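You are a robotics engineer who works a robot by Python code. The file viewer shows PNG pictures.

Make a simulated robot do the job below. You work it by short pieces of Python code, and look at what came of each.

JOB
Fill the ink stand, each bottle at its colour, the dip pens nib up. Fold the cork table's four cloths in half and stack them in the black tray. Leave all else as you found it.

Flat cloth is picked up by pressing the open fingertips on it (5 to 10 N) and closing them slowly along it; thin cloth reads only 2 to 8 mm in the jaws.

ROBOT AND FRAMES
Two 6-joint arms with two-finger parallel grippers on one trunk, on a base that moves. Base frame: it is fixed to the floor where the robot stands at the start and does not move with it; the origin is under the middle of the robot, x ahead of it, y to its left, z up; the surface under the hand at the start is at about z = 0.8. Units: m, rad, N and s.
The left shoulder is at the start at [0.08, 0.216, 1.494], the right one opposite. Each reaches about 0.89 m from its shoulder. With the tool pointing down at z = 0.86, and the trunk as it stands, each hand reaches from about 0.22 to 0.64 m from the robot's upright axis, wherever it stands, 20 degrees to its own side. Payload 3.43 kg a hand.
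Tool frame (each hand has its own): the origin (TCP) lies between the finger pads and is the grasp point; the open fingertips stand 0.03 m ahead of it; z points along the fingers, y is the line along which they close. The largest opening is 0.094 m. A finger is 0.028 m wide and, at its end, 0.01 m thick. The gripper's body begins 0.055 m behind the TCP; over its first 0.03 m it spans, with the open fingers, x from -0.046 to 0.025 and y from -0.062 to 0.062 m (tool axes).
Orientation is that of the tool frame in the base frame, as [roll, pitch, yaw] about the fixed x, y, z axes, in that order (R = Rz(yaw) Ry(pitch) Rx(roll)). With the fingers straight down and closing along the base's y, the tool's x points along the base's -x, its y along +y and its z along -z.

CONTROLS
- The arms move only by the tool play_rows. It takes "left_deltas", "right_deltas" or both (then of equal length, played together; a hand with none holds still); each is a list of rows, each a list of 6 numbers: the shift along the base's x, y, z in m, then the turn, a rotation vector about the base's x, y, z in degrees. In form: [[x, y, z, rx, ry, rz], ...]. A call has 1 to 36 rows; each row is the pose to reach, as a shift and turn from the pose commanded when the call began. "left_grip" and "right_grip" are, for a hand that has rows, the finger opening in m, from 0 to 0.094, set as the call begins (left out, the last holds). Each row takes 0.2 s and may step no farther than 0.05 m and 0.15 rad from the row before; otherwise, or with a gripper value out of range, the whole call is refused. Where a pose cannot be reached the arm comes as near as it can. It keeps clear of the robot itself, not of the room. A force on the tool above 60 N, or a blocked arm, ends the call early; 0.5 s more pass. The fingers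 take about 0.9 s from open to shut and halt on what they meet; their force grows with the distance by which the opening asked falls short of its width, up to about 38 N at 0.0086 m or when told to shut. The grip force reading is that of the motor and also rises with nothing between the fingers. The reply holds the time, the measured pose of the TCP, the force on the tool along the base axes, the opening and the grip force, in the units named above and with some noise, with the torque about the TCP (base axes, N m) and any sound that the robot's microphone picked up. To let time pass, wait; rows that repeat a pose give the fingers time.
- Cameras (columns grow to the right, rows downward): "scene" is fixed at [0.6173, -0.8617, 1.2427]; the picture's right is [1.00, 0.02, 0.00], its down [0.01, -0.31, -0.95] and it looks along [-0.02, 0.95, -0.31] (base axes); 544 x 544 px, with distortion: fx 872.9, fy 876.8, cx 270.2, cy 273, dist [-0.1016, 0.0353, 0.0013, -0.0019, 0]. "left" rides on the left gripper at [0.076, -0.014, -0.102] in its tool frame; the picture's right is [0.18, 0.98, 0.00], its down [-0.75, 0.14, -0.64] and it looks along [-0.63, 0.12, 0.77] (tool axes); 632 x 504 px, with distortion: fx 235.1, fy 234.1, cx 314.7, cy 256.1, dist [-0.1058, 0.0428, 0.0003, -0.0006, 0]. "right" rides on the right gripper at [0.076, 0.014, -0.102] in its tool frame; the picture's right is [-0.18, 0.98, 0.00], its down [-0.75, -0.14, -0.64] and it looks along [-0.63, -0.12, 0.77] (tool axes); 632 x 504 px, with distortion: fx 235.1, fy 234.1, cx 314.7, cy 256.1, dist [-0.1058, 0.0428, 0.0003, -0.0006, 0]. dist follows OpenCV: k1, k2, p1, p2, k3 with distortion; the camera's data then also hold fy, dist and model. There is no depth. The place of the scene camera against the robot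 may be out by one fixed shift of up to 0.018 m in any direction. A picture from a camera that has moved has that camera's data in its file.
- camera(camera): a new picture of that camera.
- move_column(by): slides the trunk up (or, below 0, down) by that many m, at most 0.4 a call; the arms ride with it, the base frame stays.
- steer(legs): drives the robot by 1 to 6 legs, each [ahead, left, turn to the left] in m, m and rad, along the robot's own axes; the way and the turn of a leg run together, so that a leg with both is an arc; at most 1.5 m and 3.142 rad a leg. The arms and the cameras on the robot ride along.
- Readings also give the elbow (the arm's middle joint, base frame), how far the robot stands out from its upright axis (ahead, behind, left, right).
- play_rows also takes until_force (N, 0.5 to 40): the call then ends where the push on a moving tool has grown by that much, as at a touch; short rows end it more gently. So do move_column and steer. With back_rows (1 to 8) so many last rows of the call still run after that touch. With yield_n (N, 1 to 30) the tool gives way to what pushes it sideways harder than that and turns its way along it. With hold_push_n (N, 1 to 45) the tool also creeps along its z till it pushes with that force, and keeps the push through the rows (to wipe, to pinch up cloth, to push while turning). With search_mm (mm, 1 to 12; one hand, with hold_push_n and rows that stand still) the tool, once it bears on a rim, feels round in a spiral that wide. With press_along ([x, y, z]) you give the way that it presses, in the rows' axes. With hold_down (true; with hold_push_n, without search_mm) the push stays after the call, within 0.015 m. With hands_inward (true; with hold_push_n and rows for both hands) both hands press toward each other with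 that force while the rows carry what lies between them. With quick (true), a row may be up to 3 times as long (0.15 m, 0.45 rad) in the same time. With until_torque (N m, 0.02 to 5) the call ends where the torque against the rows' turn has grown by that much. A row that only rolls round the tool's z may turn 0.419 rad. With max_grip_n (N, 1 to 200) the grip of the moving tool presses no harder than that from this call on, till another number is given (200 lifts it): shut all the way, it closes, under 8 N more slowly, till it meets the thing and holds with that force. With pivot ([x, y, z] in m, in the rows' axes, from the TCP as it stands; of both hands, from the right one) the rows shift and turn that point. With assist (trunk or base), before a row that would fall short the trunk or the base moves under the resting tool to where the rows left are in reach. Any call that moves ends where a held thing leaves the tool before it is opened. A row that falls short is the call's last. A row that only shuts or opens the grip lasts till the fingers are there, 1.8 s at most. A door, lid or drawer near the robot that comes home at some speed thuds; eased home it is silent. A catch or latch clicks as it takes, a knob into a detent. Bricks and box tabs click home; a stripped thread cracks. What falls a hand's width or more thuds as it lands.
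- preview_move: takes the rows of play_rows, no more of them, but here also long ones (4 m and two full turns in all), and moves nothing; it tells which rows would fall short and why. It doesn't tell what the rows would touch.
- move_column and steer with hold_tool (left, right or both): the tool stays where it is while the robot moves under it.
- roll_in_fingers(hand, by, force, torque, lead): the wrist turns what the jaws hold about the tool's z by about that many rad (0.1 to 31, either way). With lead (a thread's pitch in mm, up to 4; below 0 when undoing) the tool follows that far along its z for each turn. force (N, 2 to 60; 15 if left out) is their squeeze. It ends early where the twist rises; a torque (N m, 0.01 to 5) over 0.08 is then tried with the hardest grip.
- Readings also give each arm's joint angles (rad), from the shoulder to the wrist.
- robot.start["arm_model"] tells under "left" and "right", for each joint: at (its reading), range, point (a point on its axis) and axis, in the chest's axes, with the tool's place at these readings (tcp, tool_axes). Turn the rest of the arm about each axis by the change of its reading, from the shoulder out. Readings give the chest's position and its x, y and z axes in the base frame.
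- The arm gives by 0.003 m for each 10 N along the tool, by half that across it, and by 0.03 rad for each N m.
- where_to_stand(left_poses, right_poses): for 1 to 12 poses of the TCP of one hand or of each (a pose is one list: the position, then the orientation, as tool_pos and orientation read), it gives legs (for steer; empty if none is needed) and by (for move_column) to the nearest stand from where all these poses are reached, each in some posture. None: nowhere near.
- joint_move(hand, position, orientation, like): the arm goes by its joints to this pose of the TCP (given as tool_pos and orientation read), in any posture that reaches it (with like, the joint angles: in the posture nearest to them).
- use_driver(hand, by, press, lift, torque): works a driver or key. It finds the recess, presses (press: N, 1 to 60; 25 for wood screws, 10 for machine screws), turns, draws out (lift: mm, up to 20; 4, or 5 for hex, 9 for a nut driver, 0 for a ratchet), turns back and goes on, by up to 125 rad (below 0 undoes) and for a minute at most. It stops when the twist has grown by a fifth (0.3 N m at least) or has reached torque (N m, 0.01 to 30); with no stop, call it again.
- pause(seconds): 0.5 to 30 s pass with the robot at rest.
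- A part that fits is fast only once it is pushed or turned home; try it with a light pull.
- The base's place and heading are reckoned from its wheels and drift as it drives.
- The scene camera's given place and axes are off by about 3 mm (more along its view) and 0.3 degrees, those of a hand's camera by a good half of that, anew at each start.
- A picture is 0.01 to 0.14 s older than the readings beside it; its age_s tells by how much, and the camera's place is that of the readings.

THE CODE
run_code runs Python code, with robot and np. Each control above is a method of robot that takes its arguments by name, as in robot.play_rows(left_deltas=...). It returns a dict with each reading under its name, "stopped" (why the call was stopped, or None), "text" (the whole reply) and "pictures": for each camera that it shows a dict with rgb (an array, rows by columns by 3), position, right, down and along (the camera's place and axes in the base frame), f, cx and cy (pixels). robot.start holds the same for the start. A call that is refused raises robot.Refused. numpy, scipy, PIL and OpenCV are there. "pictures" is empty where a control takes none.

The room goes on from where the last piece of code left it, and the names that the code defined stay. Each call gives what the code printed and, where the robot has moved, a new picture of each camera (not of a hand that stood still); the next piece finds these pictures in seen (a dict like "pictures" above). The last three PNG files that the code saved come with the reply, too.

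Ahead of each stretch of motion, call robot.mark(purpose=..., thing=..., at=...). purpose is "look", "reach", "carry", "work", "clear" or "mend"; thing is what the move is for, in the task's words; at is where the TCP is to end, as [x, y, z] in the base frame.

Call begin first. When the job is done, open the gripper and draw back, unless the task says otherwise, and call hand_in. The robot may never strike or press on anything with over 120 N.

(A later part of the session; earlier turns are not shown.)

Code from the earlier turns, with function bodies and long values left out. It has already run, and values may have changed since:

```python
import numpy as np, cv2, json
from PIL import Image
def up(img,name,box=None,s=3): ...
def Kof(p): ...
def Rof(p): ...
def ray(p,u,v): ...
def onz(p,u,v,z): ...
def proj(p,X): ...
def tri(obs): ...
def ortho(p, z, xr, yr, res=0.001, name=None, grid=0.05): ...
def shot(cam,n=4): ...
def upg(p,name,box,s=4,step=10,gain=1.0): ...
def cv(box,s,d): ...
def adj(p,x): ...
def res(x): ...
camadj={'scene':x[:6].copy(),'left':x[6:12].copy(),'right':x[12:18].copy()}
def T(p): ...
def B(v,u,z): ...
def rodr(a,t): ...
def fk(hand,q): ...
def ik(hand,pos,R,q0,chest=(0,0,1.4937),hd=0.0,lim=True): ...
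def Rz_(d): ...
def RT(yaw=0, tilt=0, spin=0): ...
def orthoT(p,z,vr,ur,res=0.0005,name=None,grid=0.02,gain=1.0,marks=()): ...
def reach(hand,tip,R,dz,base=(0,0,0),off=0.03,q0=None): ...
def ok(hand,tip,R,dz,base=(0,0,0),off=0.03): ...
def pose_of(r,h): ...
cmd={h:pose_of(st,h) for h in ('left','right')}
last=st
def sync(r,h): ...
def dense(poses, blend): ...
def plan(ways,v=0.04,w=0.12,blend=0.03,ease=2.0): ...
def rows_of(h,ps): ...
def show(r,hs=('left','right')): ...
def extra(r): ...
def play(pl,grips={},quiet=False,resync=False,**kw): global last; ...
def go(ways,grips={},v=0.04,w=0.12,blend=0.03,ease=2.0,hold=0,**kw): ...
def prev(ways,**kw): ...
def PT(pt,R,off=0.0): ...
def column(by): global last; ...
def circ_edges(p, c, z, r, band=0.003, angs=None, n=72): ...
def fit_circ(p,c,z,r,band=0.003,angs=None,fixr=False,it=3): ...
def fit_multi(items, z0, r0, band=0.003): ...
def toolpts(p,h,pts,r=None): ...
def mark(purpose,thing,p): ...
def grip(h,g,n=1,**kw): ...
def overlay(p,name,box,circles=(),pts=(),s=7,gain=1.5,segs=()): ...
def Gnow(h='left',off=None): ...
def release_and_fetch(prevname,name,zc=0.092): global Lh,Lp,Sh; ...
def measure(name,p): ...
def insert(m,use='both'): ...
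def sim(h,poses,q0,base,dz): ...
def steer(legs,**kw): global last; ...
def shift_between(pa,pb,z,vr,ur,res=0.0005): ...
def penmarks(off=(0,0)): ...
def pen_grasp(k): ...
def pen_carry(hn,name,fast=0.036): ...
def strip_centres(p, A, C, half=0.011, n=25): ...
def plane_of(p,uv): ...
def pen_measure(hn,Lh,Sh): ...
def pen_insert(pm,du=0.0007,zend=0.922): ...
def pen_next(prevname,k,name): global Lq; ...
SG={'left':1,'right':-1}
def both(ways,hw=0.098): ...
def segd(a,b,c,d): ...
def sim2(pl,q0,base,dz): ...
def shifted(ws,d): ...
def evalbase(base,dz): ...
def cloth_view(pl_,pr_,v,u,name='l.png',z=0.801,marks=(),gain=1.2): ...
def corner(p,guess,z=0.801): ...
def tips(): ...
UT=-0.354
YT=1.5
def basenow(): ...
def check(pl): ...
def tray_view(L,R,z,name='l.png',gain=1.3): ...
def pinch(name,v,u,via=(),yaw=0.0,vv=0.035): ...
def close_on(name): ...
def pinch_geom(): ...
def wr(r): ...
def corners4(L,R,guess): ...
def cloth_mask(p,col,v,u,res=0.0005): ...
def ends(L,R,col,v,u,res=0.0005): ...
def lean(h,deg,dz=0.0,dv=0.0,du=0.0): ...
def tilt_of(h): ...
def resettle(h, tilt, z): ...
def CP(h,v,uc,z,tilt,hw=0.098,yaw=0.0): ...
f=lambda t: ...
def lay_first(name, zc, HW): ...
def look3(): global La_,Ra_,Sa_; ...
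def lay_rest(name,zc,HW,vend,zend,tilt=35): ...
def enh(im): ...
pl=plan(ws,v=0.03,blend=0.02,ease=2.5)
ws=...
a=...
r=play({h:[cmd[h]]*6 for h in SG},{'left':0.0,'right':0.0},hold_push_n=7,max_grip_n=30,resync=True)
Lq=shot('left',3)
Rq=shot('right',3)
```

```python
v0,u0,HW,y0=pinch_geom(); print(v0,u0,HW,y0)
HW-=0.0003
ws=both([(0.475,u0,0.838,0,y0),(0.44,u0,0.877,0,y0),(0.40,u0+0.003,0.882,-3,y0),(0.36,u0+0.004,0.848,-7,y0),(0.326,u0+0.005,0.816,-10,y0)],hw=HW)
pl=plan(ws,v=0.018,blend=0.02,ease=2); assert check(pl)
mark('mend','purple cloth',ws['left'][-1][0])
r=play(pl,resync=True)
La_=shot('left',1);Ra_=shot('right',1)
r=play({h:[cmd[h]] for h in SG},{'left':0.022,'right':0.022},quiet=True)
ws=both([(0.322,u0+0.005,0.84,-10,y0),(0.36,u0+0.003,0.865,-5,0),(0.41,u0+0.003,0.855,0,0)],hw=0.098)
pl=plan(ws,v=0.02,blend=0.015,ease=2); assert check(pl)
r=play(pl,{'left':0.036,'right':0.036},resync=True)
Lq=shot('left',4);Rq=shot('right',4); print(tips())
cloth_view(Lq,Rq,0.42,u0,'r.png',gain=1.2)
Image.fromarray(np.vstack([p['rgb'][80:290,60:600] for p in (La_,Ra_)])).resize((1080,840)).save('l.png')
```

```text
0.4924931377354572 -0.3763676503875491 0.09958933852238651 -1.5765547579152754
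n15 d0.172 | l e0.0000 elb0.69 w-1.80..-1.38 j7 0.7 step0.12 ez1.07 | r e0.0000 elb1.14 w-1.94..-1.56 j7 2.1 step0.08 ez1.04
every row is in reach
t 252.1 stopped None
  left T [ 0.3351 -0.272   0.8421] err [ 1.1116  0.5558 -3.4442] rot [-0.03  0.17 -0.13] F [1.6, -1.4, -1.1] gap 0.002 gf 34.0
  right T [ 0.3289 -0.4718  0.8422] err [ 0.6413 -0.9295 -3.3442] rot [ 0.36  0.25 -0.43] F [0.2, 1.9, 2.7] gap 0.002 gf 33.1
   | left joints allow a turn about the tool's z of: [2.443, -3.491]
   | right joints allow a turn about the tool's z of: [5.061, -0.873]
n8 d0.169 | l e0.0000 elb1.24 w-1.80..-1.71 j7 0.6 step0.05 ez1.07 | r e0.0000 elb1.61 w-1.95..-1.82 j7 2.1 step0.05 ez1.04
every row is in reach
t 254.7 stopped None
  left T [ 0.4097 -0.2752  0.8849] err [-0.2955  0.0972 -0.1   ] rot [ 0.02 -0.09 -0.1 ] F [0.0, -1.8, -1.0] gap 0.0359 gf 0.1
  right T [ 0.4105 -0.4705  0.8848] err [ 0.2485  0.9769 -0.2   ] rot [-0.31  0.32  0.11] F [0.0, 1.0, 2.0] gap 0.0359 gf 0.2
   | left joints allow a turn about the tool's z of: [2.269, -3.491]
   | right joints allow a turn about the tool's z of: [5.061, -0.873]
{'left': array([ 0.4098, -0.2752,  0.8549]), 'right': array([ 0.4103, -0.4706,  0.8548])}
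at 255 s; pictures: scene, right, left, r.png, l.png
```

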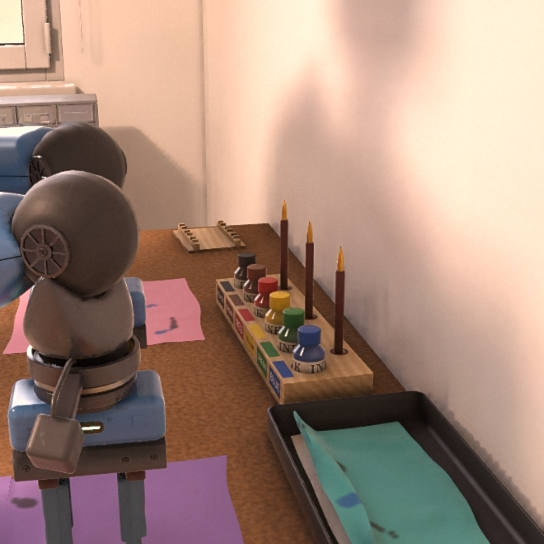

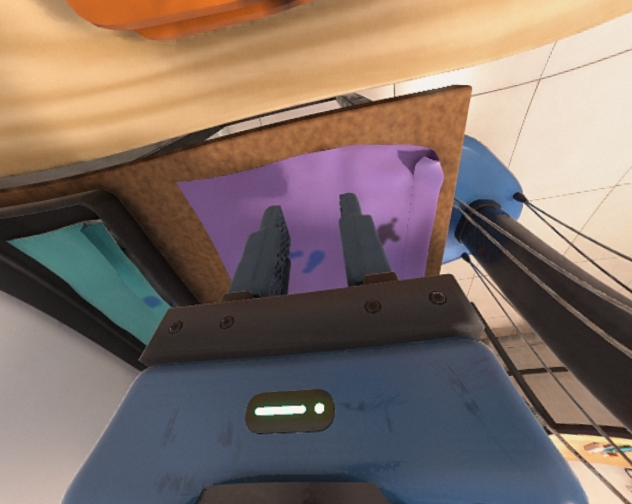

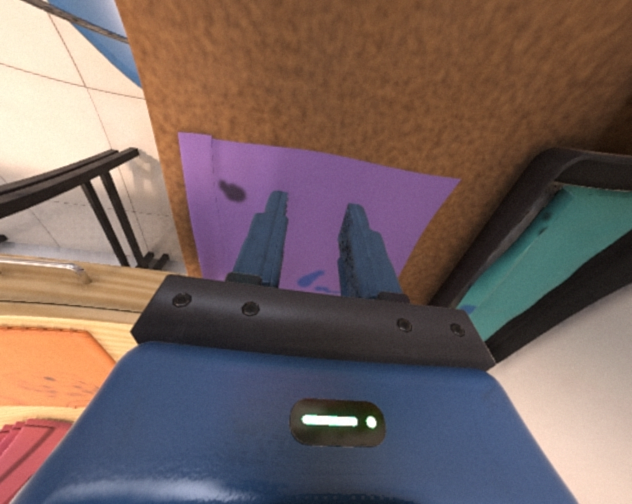

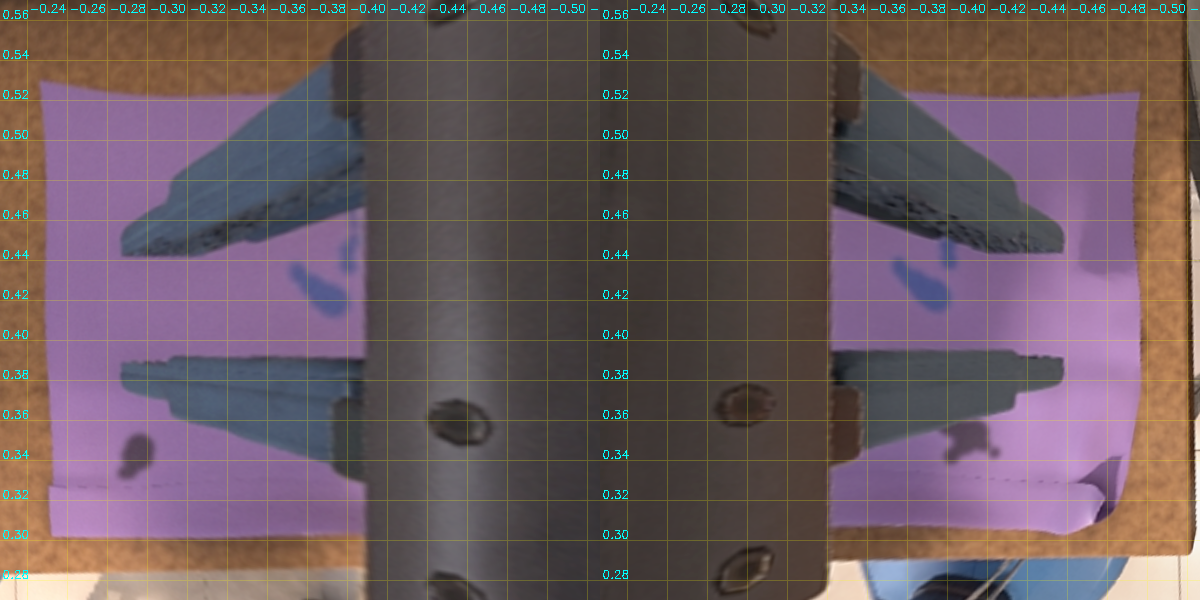

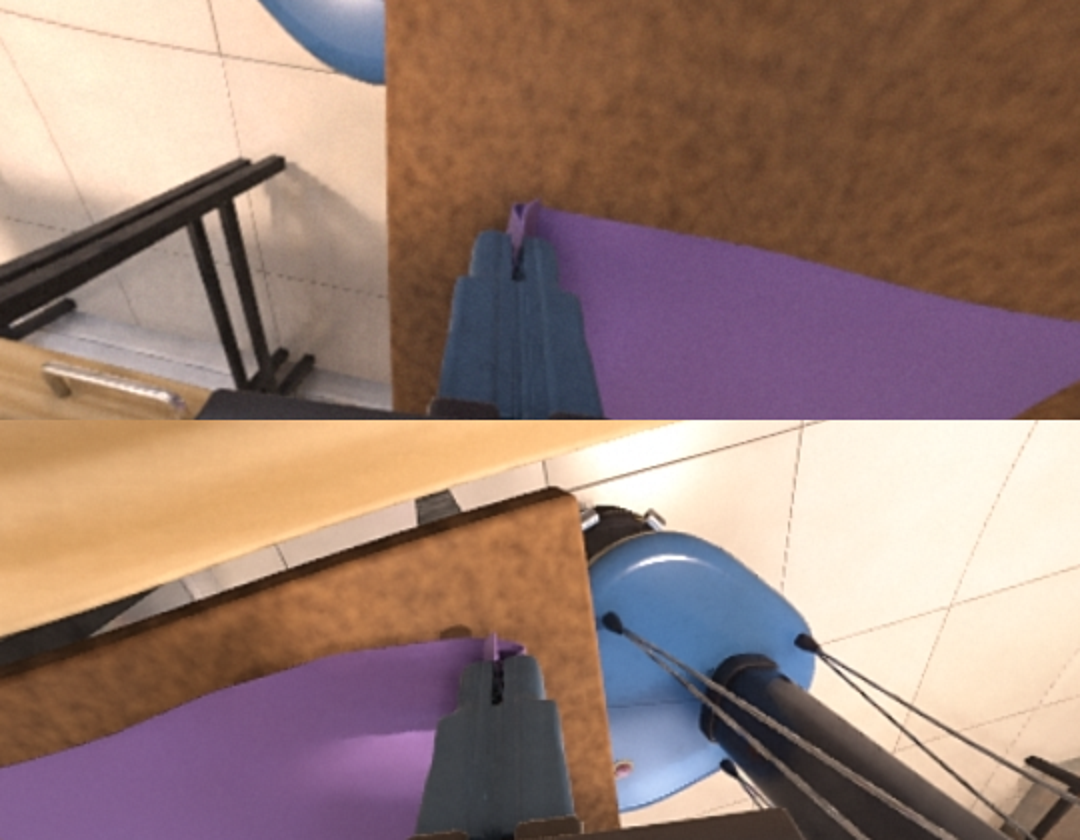

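```python
ws=both([(0.3995,-0.3725,0.825,0,-0.9),(0.3995,-0.3725,0.804,0,-0.9)],hw=0.098)
mark('reach','purple cloth',ws['left'][-1][0])
r=go(ws,v=0.02,blend=0.01,quiet=True,resync=True)
r=play({h:[cmd[h]]*5 for h in SG},hold_push_n=7,resync=True,quiet=True)
Lq=shot('left',2);Rq=shot('right',2); e0=ends(Lq,Rq,'purple',0.41,-0.3725); print(e0,tips())
mark('work','purple cloth',cmd['left'][0])
r=play({h:[cmd[h]]*6 for h in SG},{'left':0.0,'right':0.0},hold_push_n=7,max_grip_n=30,resync=True); print(wr(r))
Lq=shot('left',2);Rq=shot('right',2); e1=ends(Lq,Rq,'purple',0.41,-0.3725); print(e1,(e1-e0)*1000,tips())
cloth_view(Lq,Rq,0.41,-0.3725,'r.png',gain=1.2)
```

```text
[[0.302  0.5275]
 [0.319  0.5225]] {'left': array([ 0.401 , -0.2746,  0.8011]), 'right': array([ 0.3974, -0.4702,  0.8014])}
t 259.8 stopped None
  left T [ 0.4001 -0.2749  0.8311] err [-0.8 -0.4  0. ] rot [-0.22 -0.05 -0.  ] F [0.3, -0.9, 5.7] gap 0.002 gf 37.9
  right T [ 0.3972 -0.4703  0.8314] err [ 0.  -0.1  0. ] rot [ 0.12 -0.03 -0.11] F [-2.1, 0.3, 8.2] gap 0.0018 gf 38.4
   | left joints allow a turn about the tool's z of: [2.269, -3.491]
   | right joints allow a turn about the tool's z of: [5.061, -0.873]
{'left': (array([ 0.1, -0.9,  5.7]), array([-0.204,  0.281, -0.01 ])), 'right': (array([-2. ,  0.8,  8.2]), array([-0.123, -0.044,  0.01 ]))}
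[[0.315  0.5125]
 [0.325  0.507 ]] [[ 13.  -15. ]
 [  6.  -15.5]] {'left': array([ 0.4001, -0.275 ,  0.8011]), 'right': array([ 0.3974, -0.4703,  0.8014])}
at 260 s; pictures: scene, right, left, r.png
```

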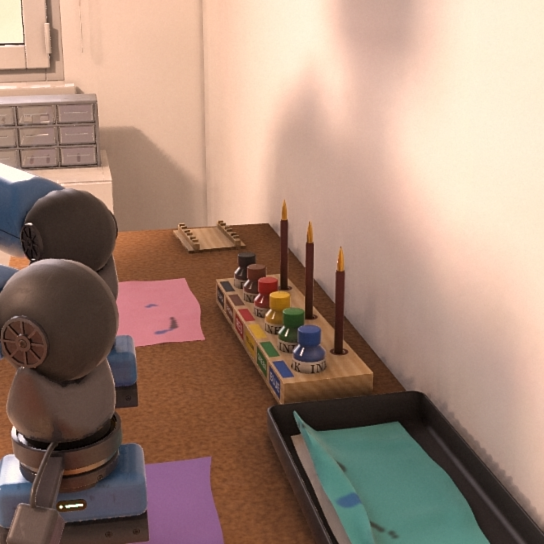

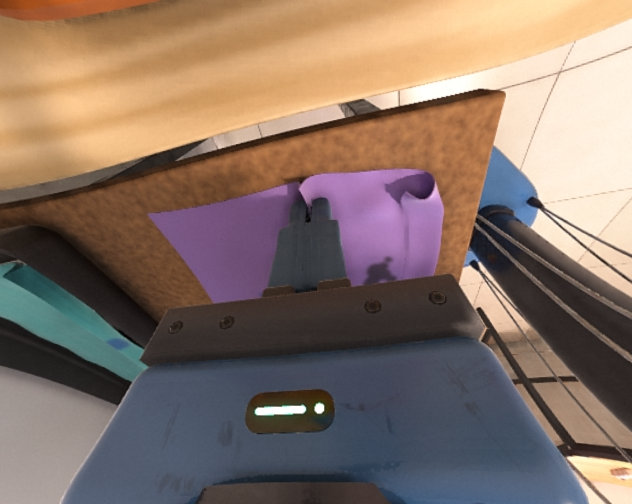

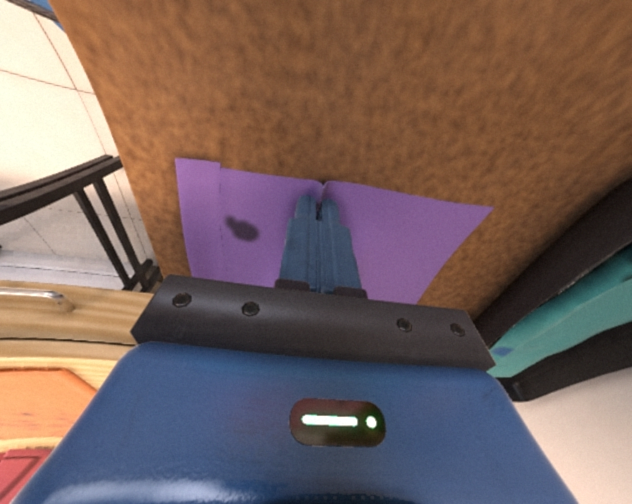

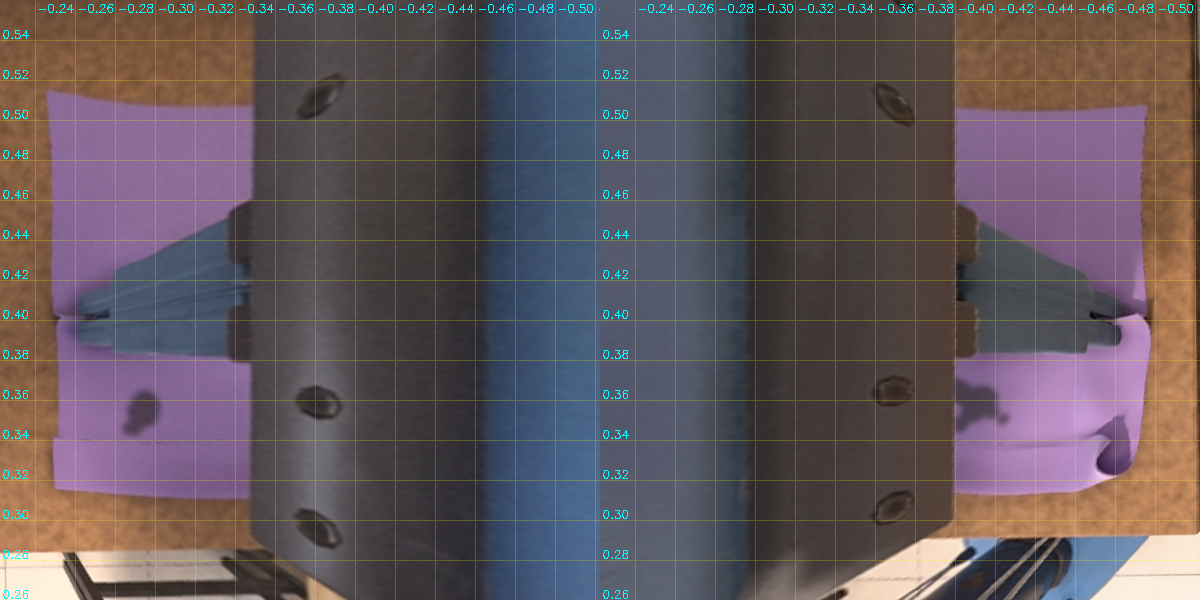

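```python
v0,u0,HW,y0=pinch_geom(); print(v0,u0,HW,y0); HW-=0.0002
ws=both([(v0,u0,0.87,0,y0),(v0+0.03,u0,0.968,14,0),(0.56,UT,0.975,34,YT)],hw=HW)
pl=plan(ws,v=0.028,blend=0.04,ease=2.5)
assert check(pl)
mark('work','purple cloth',ws['left'][-1][0])
r=play(pl,resync=True); print(tips())
La_=shot('left',1);Ra_=shot('right',1);Sa_=shot('scene',1)
La_=shot('left',2);Ra_=shot('right',2);Sa_=shot('scene',2)
upg(Sa_,'s.png',(220,310,400,544),4,gain=1.3)
upg(La_,'l.png',(210,100,370,290),5,gain=1.5);upg(Ra_,'r.png',(260,100,420,290),5,gain=1.5)
```

```text
0.39874677184046625 -0.37261178843264536 0.09766823038901867 -0.8033347648026383
n13 d0.172 | l e0.0000 elb1.12 w-1.88..-1.56 j7 0.7 step0.09 ez1.08 | r e0.0000 elb1.51 w-1.93..-1.50 j7 2.1 step0.10 ez1.04
every row is in reach
t 262.9 stopped None
  left T [ 0.5417 -0.2564  0.9963] err [ 0.879   0.7694 -3.5711] rot [ 0.09  0.13 -0.11] F [0.2, -0.7, -1.0] gap 0.002 gf 38.0
  right T [ 0.5466 -0.4523  0.9972] err [ 0.8895 -0.2671 -2.6711] rot [ 0.09  0.13 -0.02] F [0.5, 0.1, -0.9] gap 0.0018 gf 38.3
   | left joints allow a turn about the tool's z of: [2.269, -3.665]
   | right joints allow a turn about the tool's z of: [4.887, -0.873]
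{'left': array([ 0.5584, -0.256 ,  0.9714]), 'right': array([ 0.5633, -0.4518,  0.9723])}
at 264 s; pictures: scene, right, left, s.png, l.png, r.png
```

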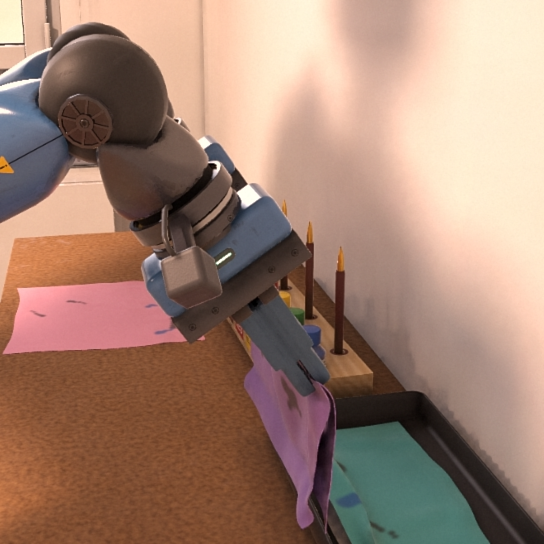

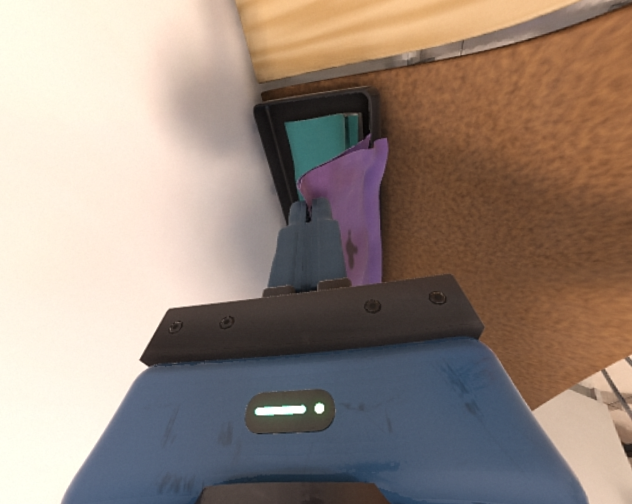

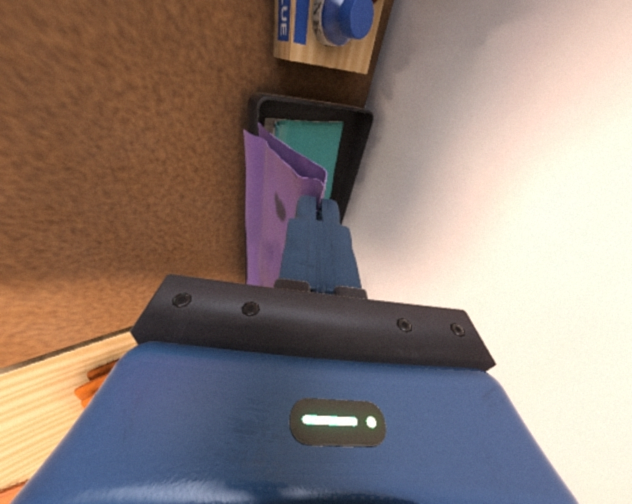

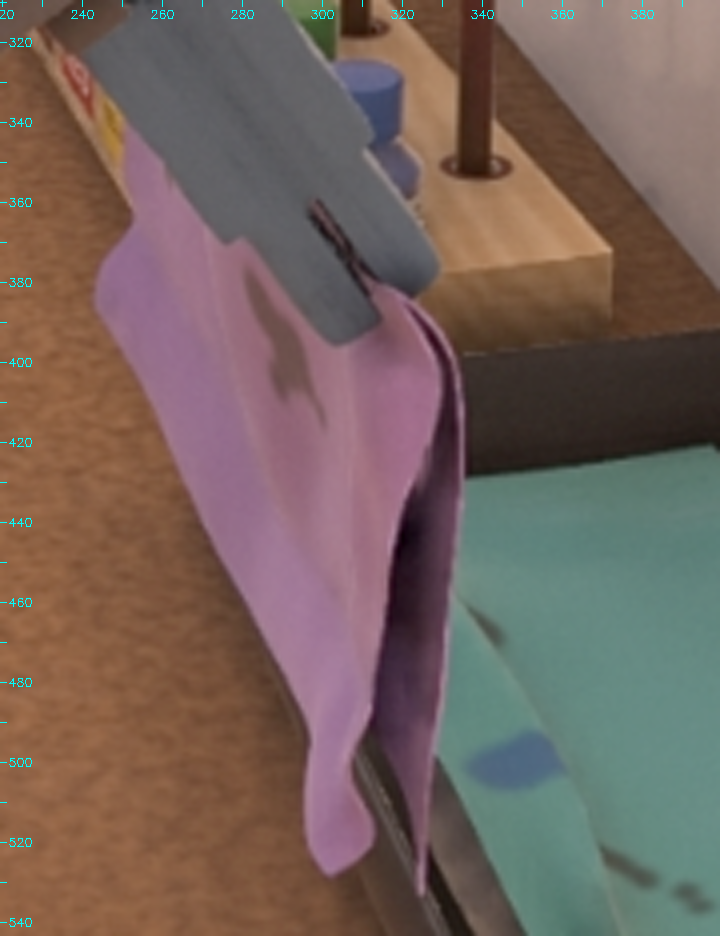

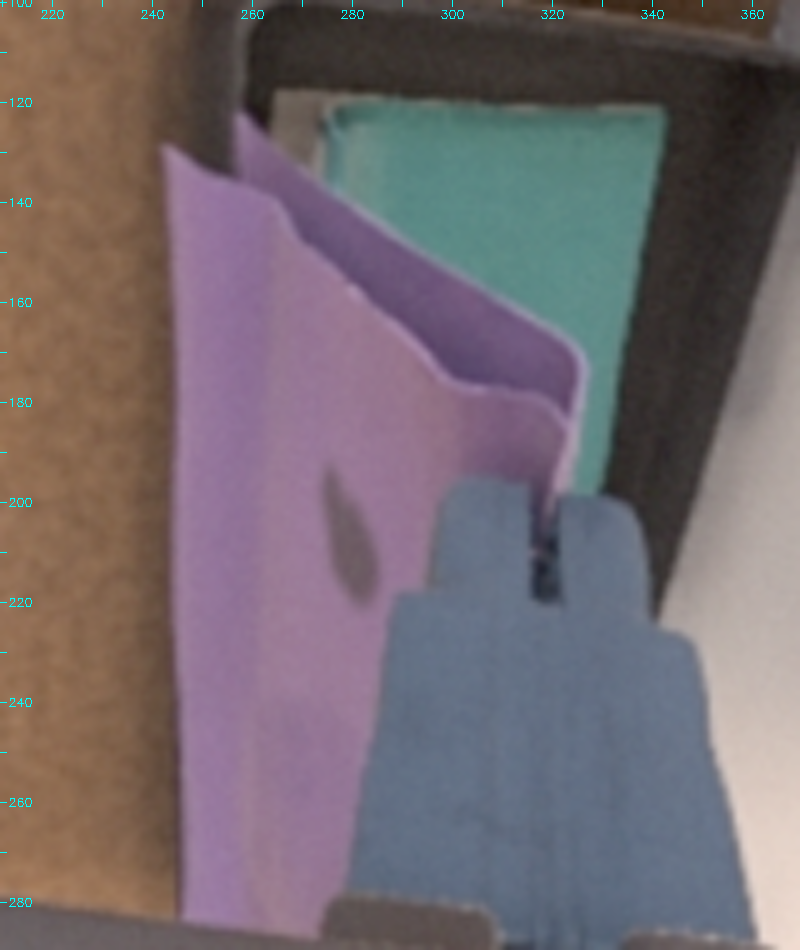

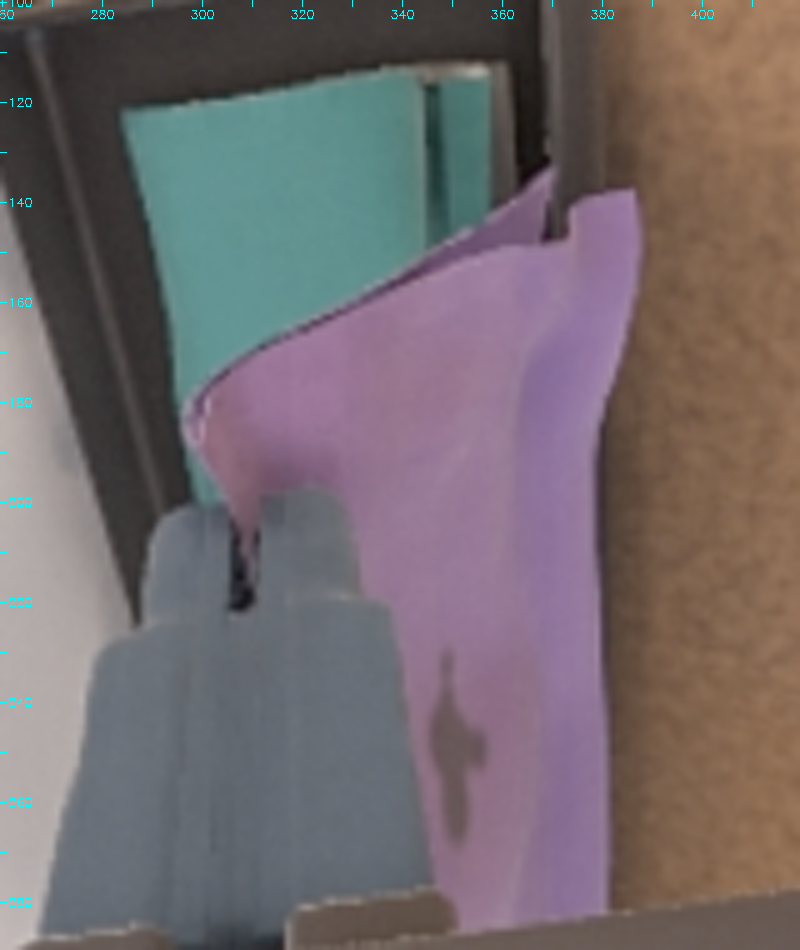

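```python
Sa=adj(Sa_,camadj['scene'])
print('near left',f(tri([(Sa,244,385),(La_,242,128.5)])))
print('near right',f(tri([(Sa,302,528),(Ra_,386,137)])))
print('far right',f(tri([(Sa,325,533),(Ra_,369.5,133)])))
o,dd=ray(La_,257,121.5); print([T(o+dd*(z-o[2])/dd[2]).round(3).tolist() for z in (0.845,0.855,0.865,0.875)])
# height of the stack's roll, from the green crest
upg(shot('scene',3),'s.png',(270,390,520,544),4,gain=1.3)
```

```text
near left (array([ 0.5499, -0.231 ,  0.861 ]), array([0.0003, 0.0003]))
near right (array([ 0.5533, -0.4705,  0.862 ]), array([0.0031, 0.0031]))
far right (array([ 0.5701, -0.4727,  0.8574]), array([0.0036, 0.0036]))
[[0.57, -0.228, 0.845], [0.566, -0.226, 0.855], [0.562, -0.224, 0.865], [0.557, -0.222, 0.875]]
at 269 s; pictures: s.png
```

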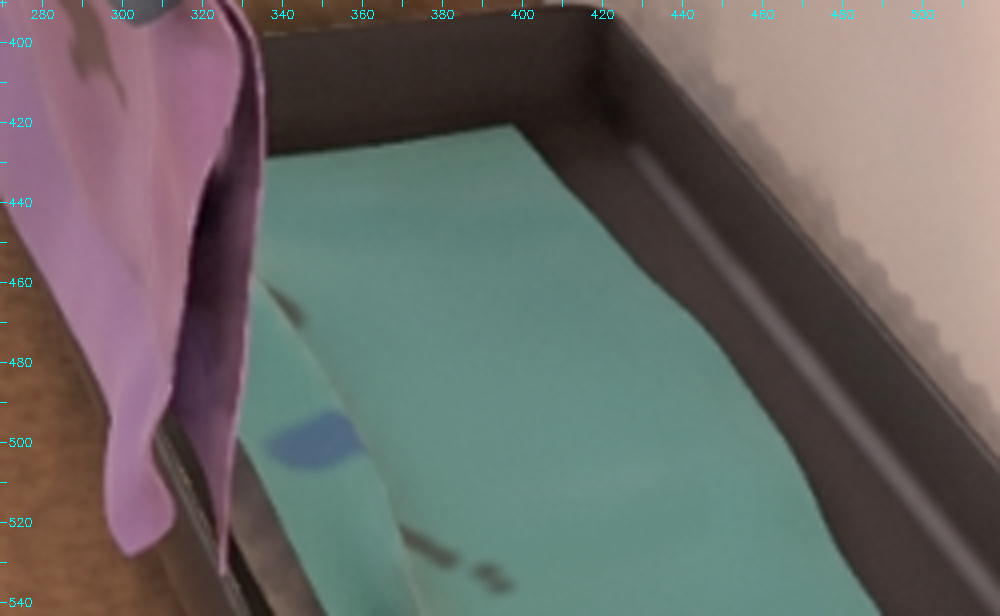

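```python
lay_first('purple cloth',0.920,HW)
look3()
```

```text
n11 d0.179 | l e0.0000 elb0.62 w-1.56..-0.93 j7 0.7 step0.15 ez1.09 | r e0.0000 elb0.91 w-1.48..-0.84 j7 2.1 step0.14 ez1.06
every row is in reach
t 277.5 stopped None
  left T [ 0.6437 -0.2571  0.899 ] err [-0.6521 -0.2241 -0.9591] rot [ 0.16 -0.18 -0.22] F [2.5, -0.3, 1.1] gap 0.002 gf 38.4
  right T [ 0.6494 -0.4519  0.8996] err [-0.1416 -0.0607 -0.3591] rot [ 0.14 -0.07  0.1 ] F [-0.3, -2.0, 0.0] gap 0.0018 gf 37.7
   | left joints allow a turn about the tool's z of: [2.443, -3.491]
   | right joints allow a turn about the tool's z of: [5.061, -0.873]
{'left': array([ 0.6619, -0.2567,  0.8751]), 'right': array([ 0.6674, -0.4514,  0.8757])}
at 278 s; pictures: scene, right, left, s.png, l.png, r.png
```

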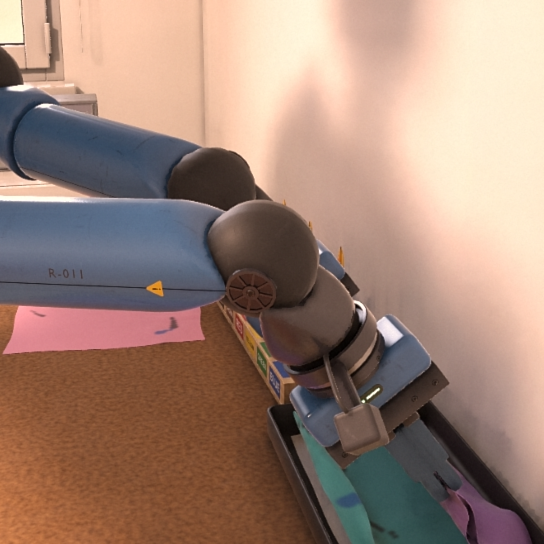

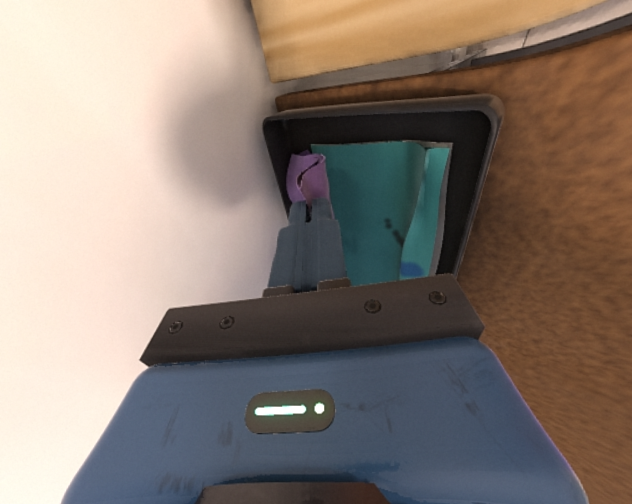

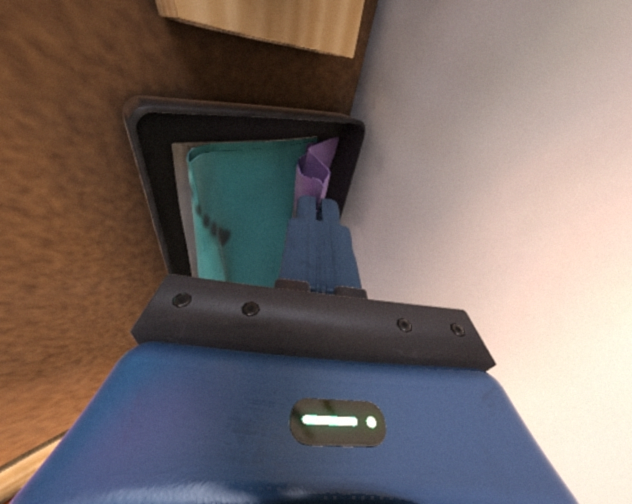

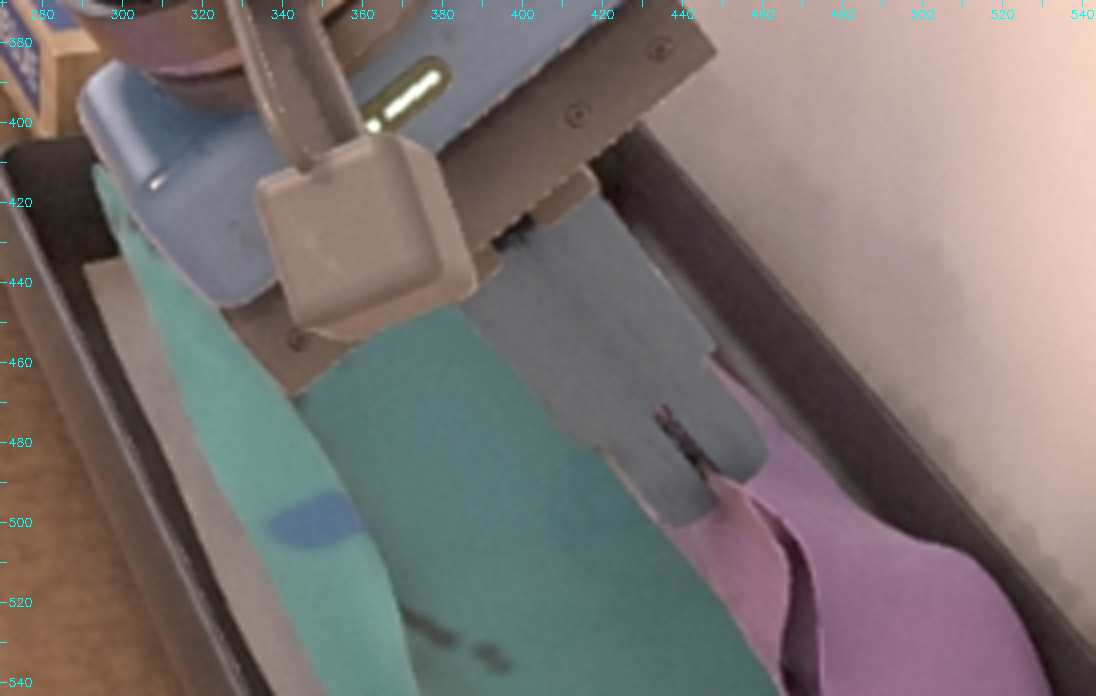

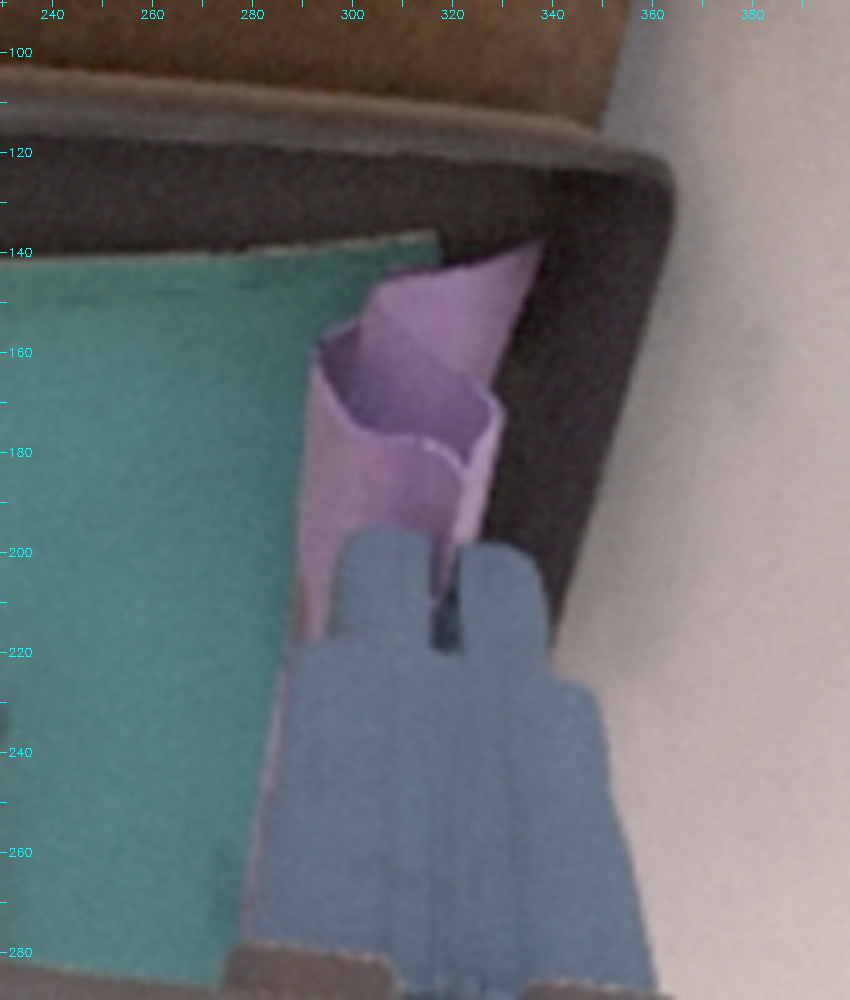

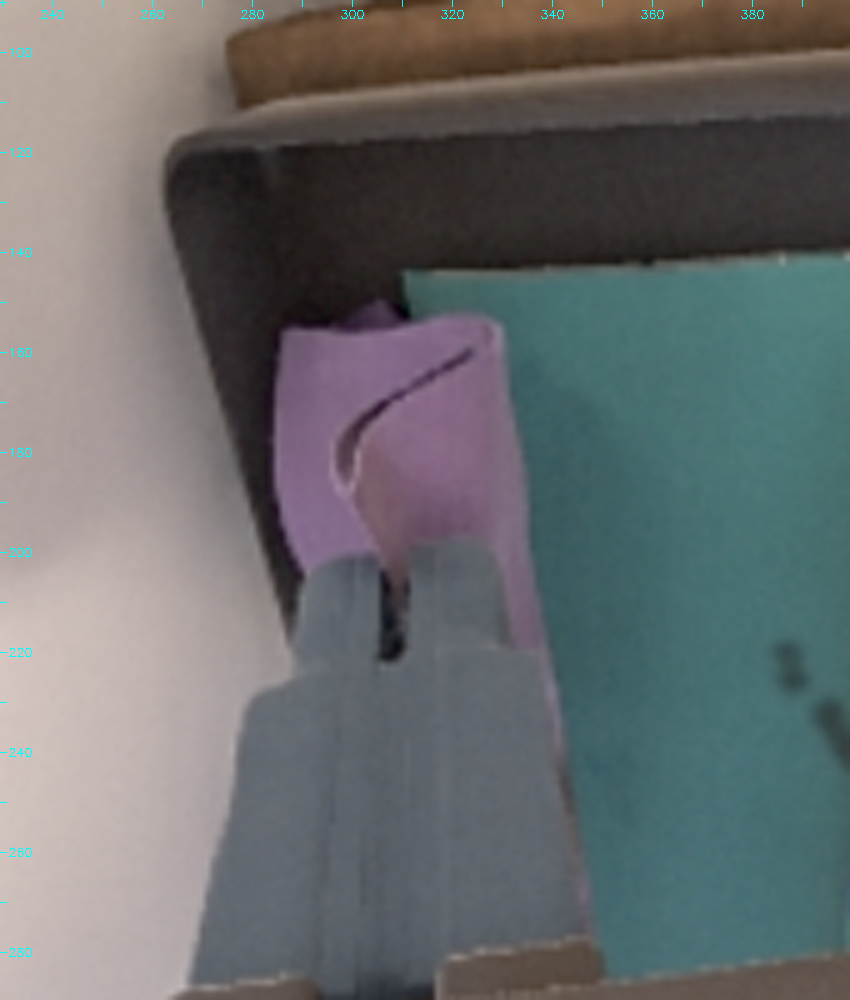

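```python
mark('mend','purple cloth',CP('left',0.648,UT,0.895,37)[0])
r=go(both([(0.648,UT,0.895,37,YT)],hw=HW),v=0.008,ease=1.5)
look3()
```

```text
t 279.7 stopped None
  left T [ 0.6272 -0.2574  0.9188] err [-0.1615 -0.4157 -0.1591] rot [ 0.16 -0.18 -0.22] F [2.3, 0.0, -0.1] gap 0.002 gf 37.6
  right T [ 0.632  -0.4521  0.9179] err [-0.451  -0.2522 -1.0591] rot [ 0.14 -0.07  0.1 ] F [1.3, -1.0, -1.9] gap 0.0018 gf 37.7
   | left joints allow a turn about the tool's z of: [2.269, -3.491]
   | right joints allow a turn about the tool's z of: [4.887, -0.873]
{'left': array([ 0.6453, -0.257 ,  0.8949]), 'right': array([ 0.6501, -0.4515,  0.894 ])}
at 280 s; pictures: scene, right, left, s.png, l.png, r.png
```

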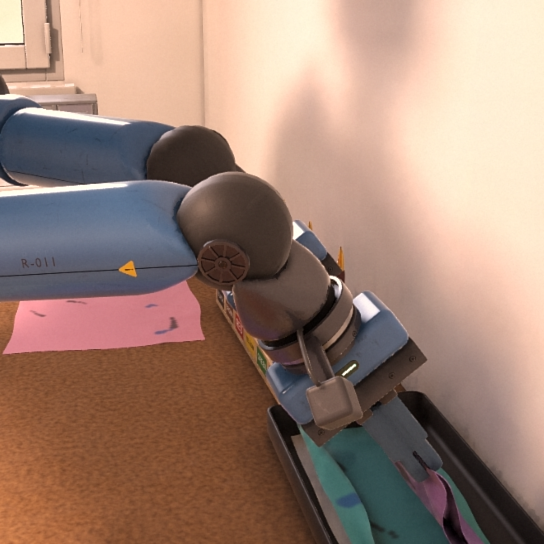

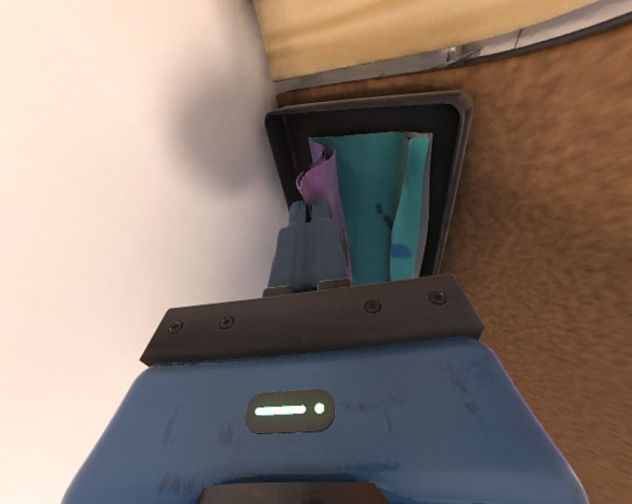

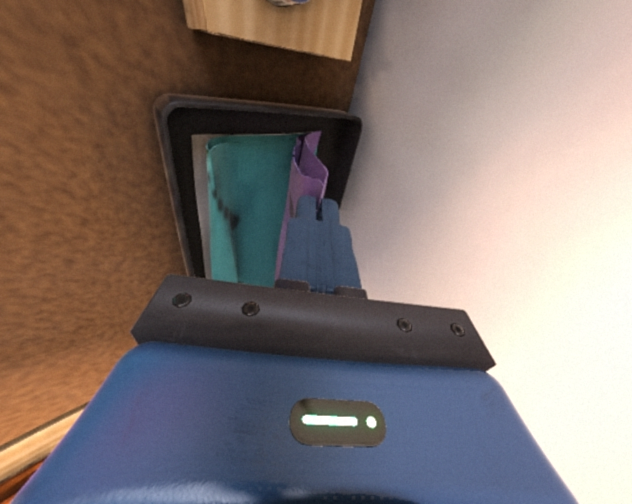

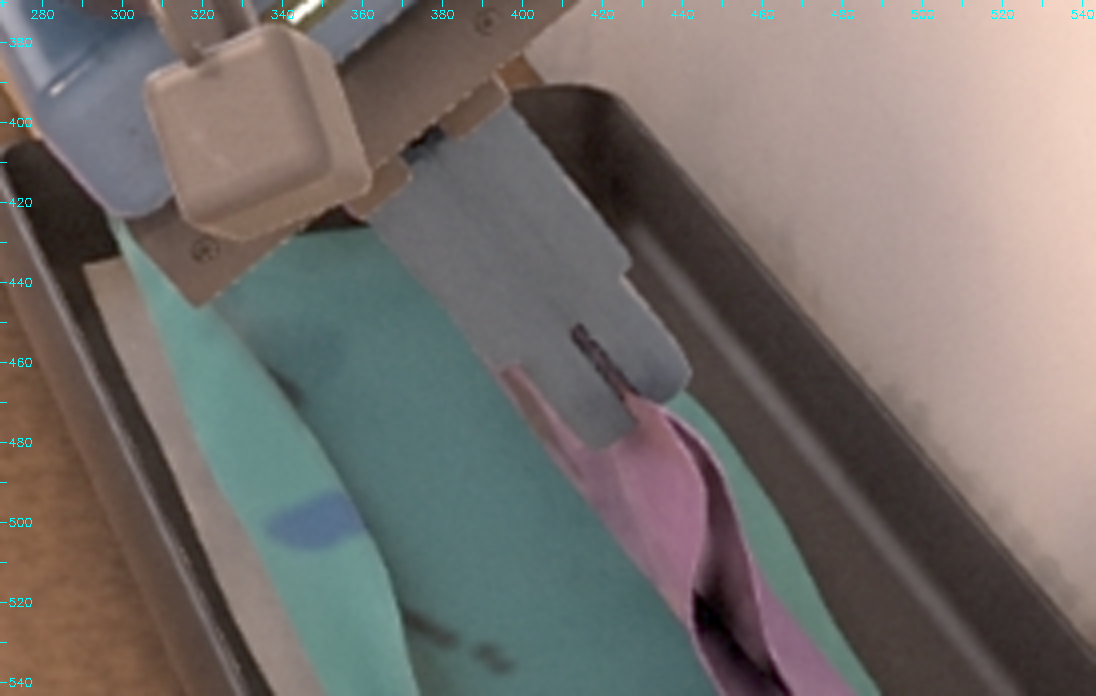

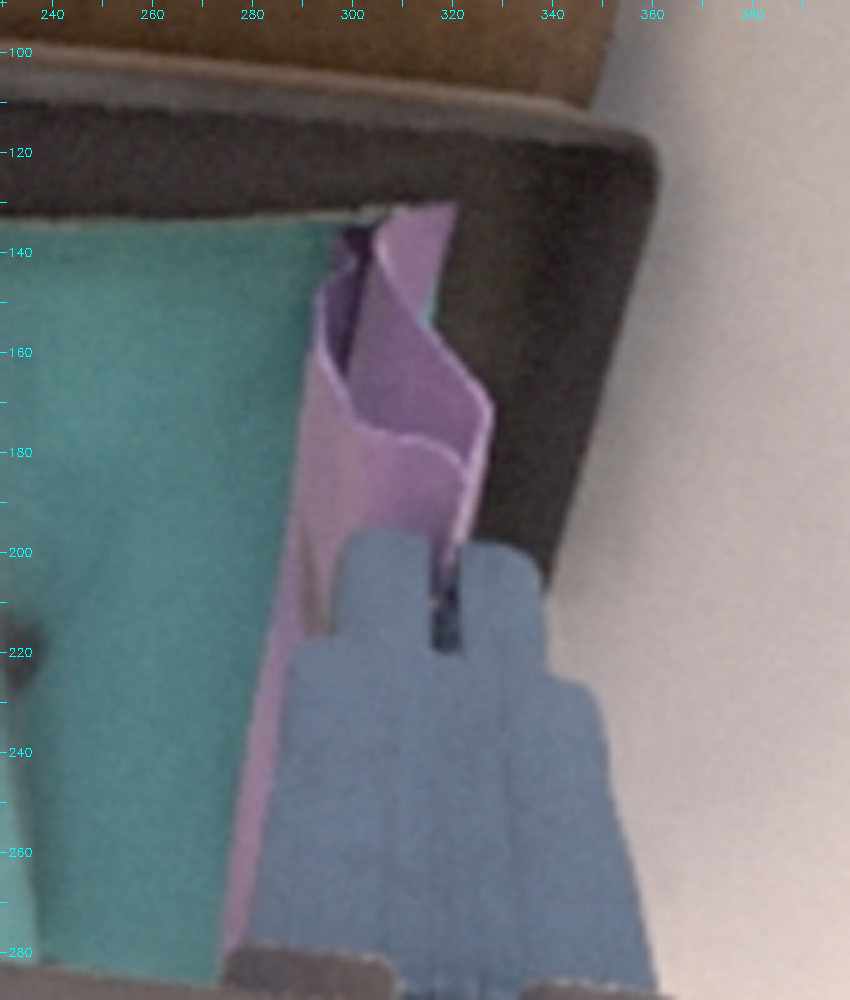

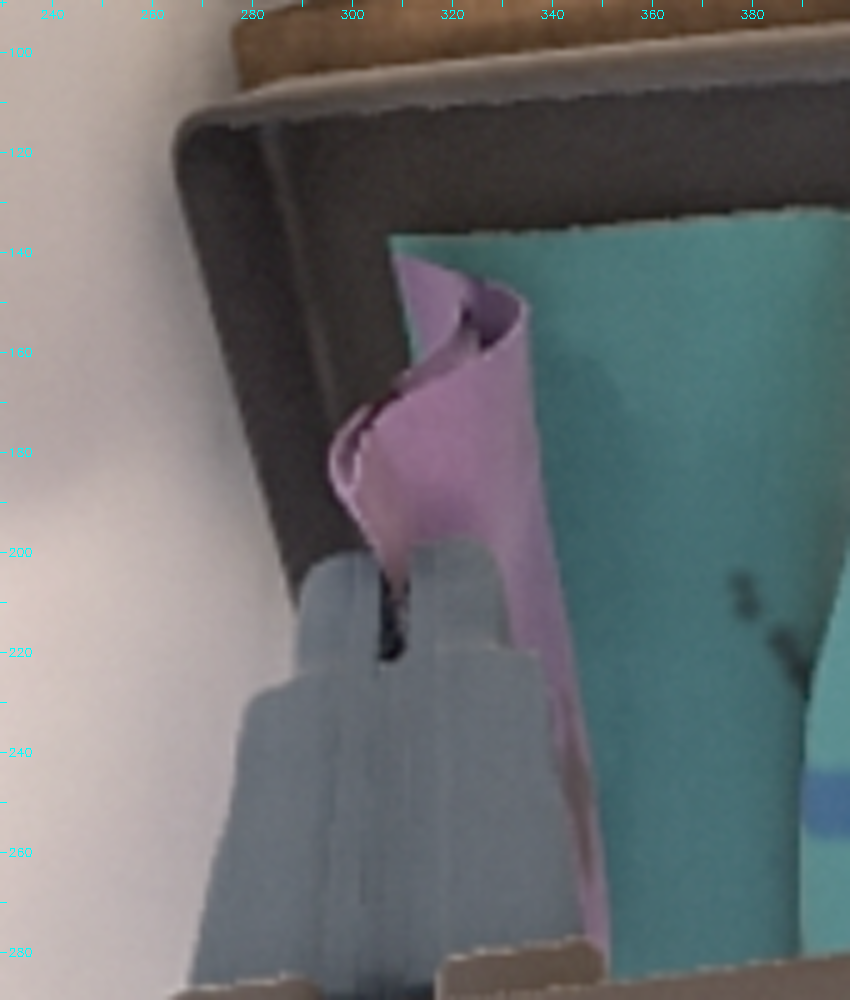

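```python
La_=shot('left',10);Ra_=shot('right',10)
upg(La_,'l.png',(275,115,340,195),12,gain=2.0,step=5);upg(Ra_,'r.png',(285,120,350,200),12,gain=2.0,step=5)
print(T(onz(La_,321,129.5,0.811)),T(onz(Ra_,308,139,0.811)),T(onz(La_,298,135.5,0.809)))
```

```text
[ 0.7084 -0.2223  0.811 ] [ 0.7163 -0.4739  0.811 ] [ 0.6851 -0.2291  0.809 ]
at 287 s; pictures: l.png, r.png
```

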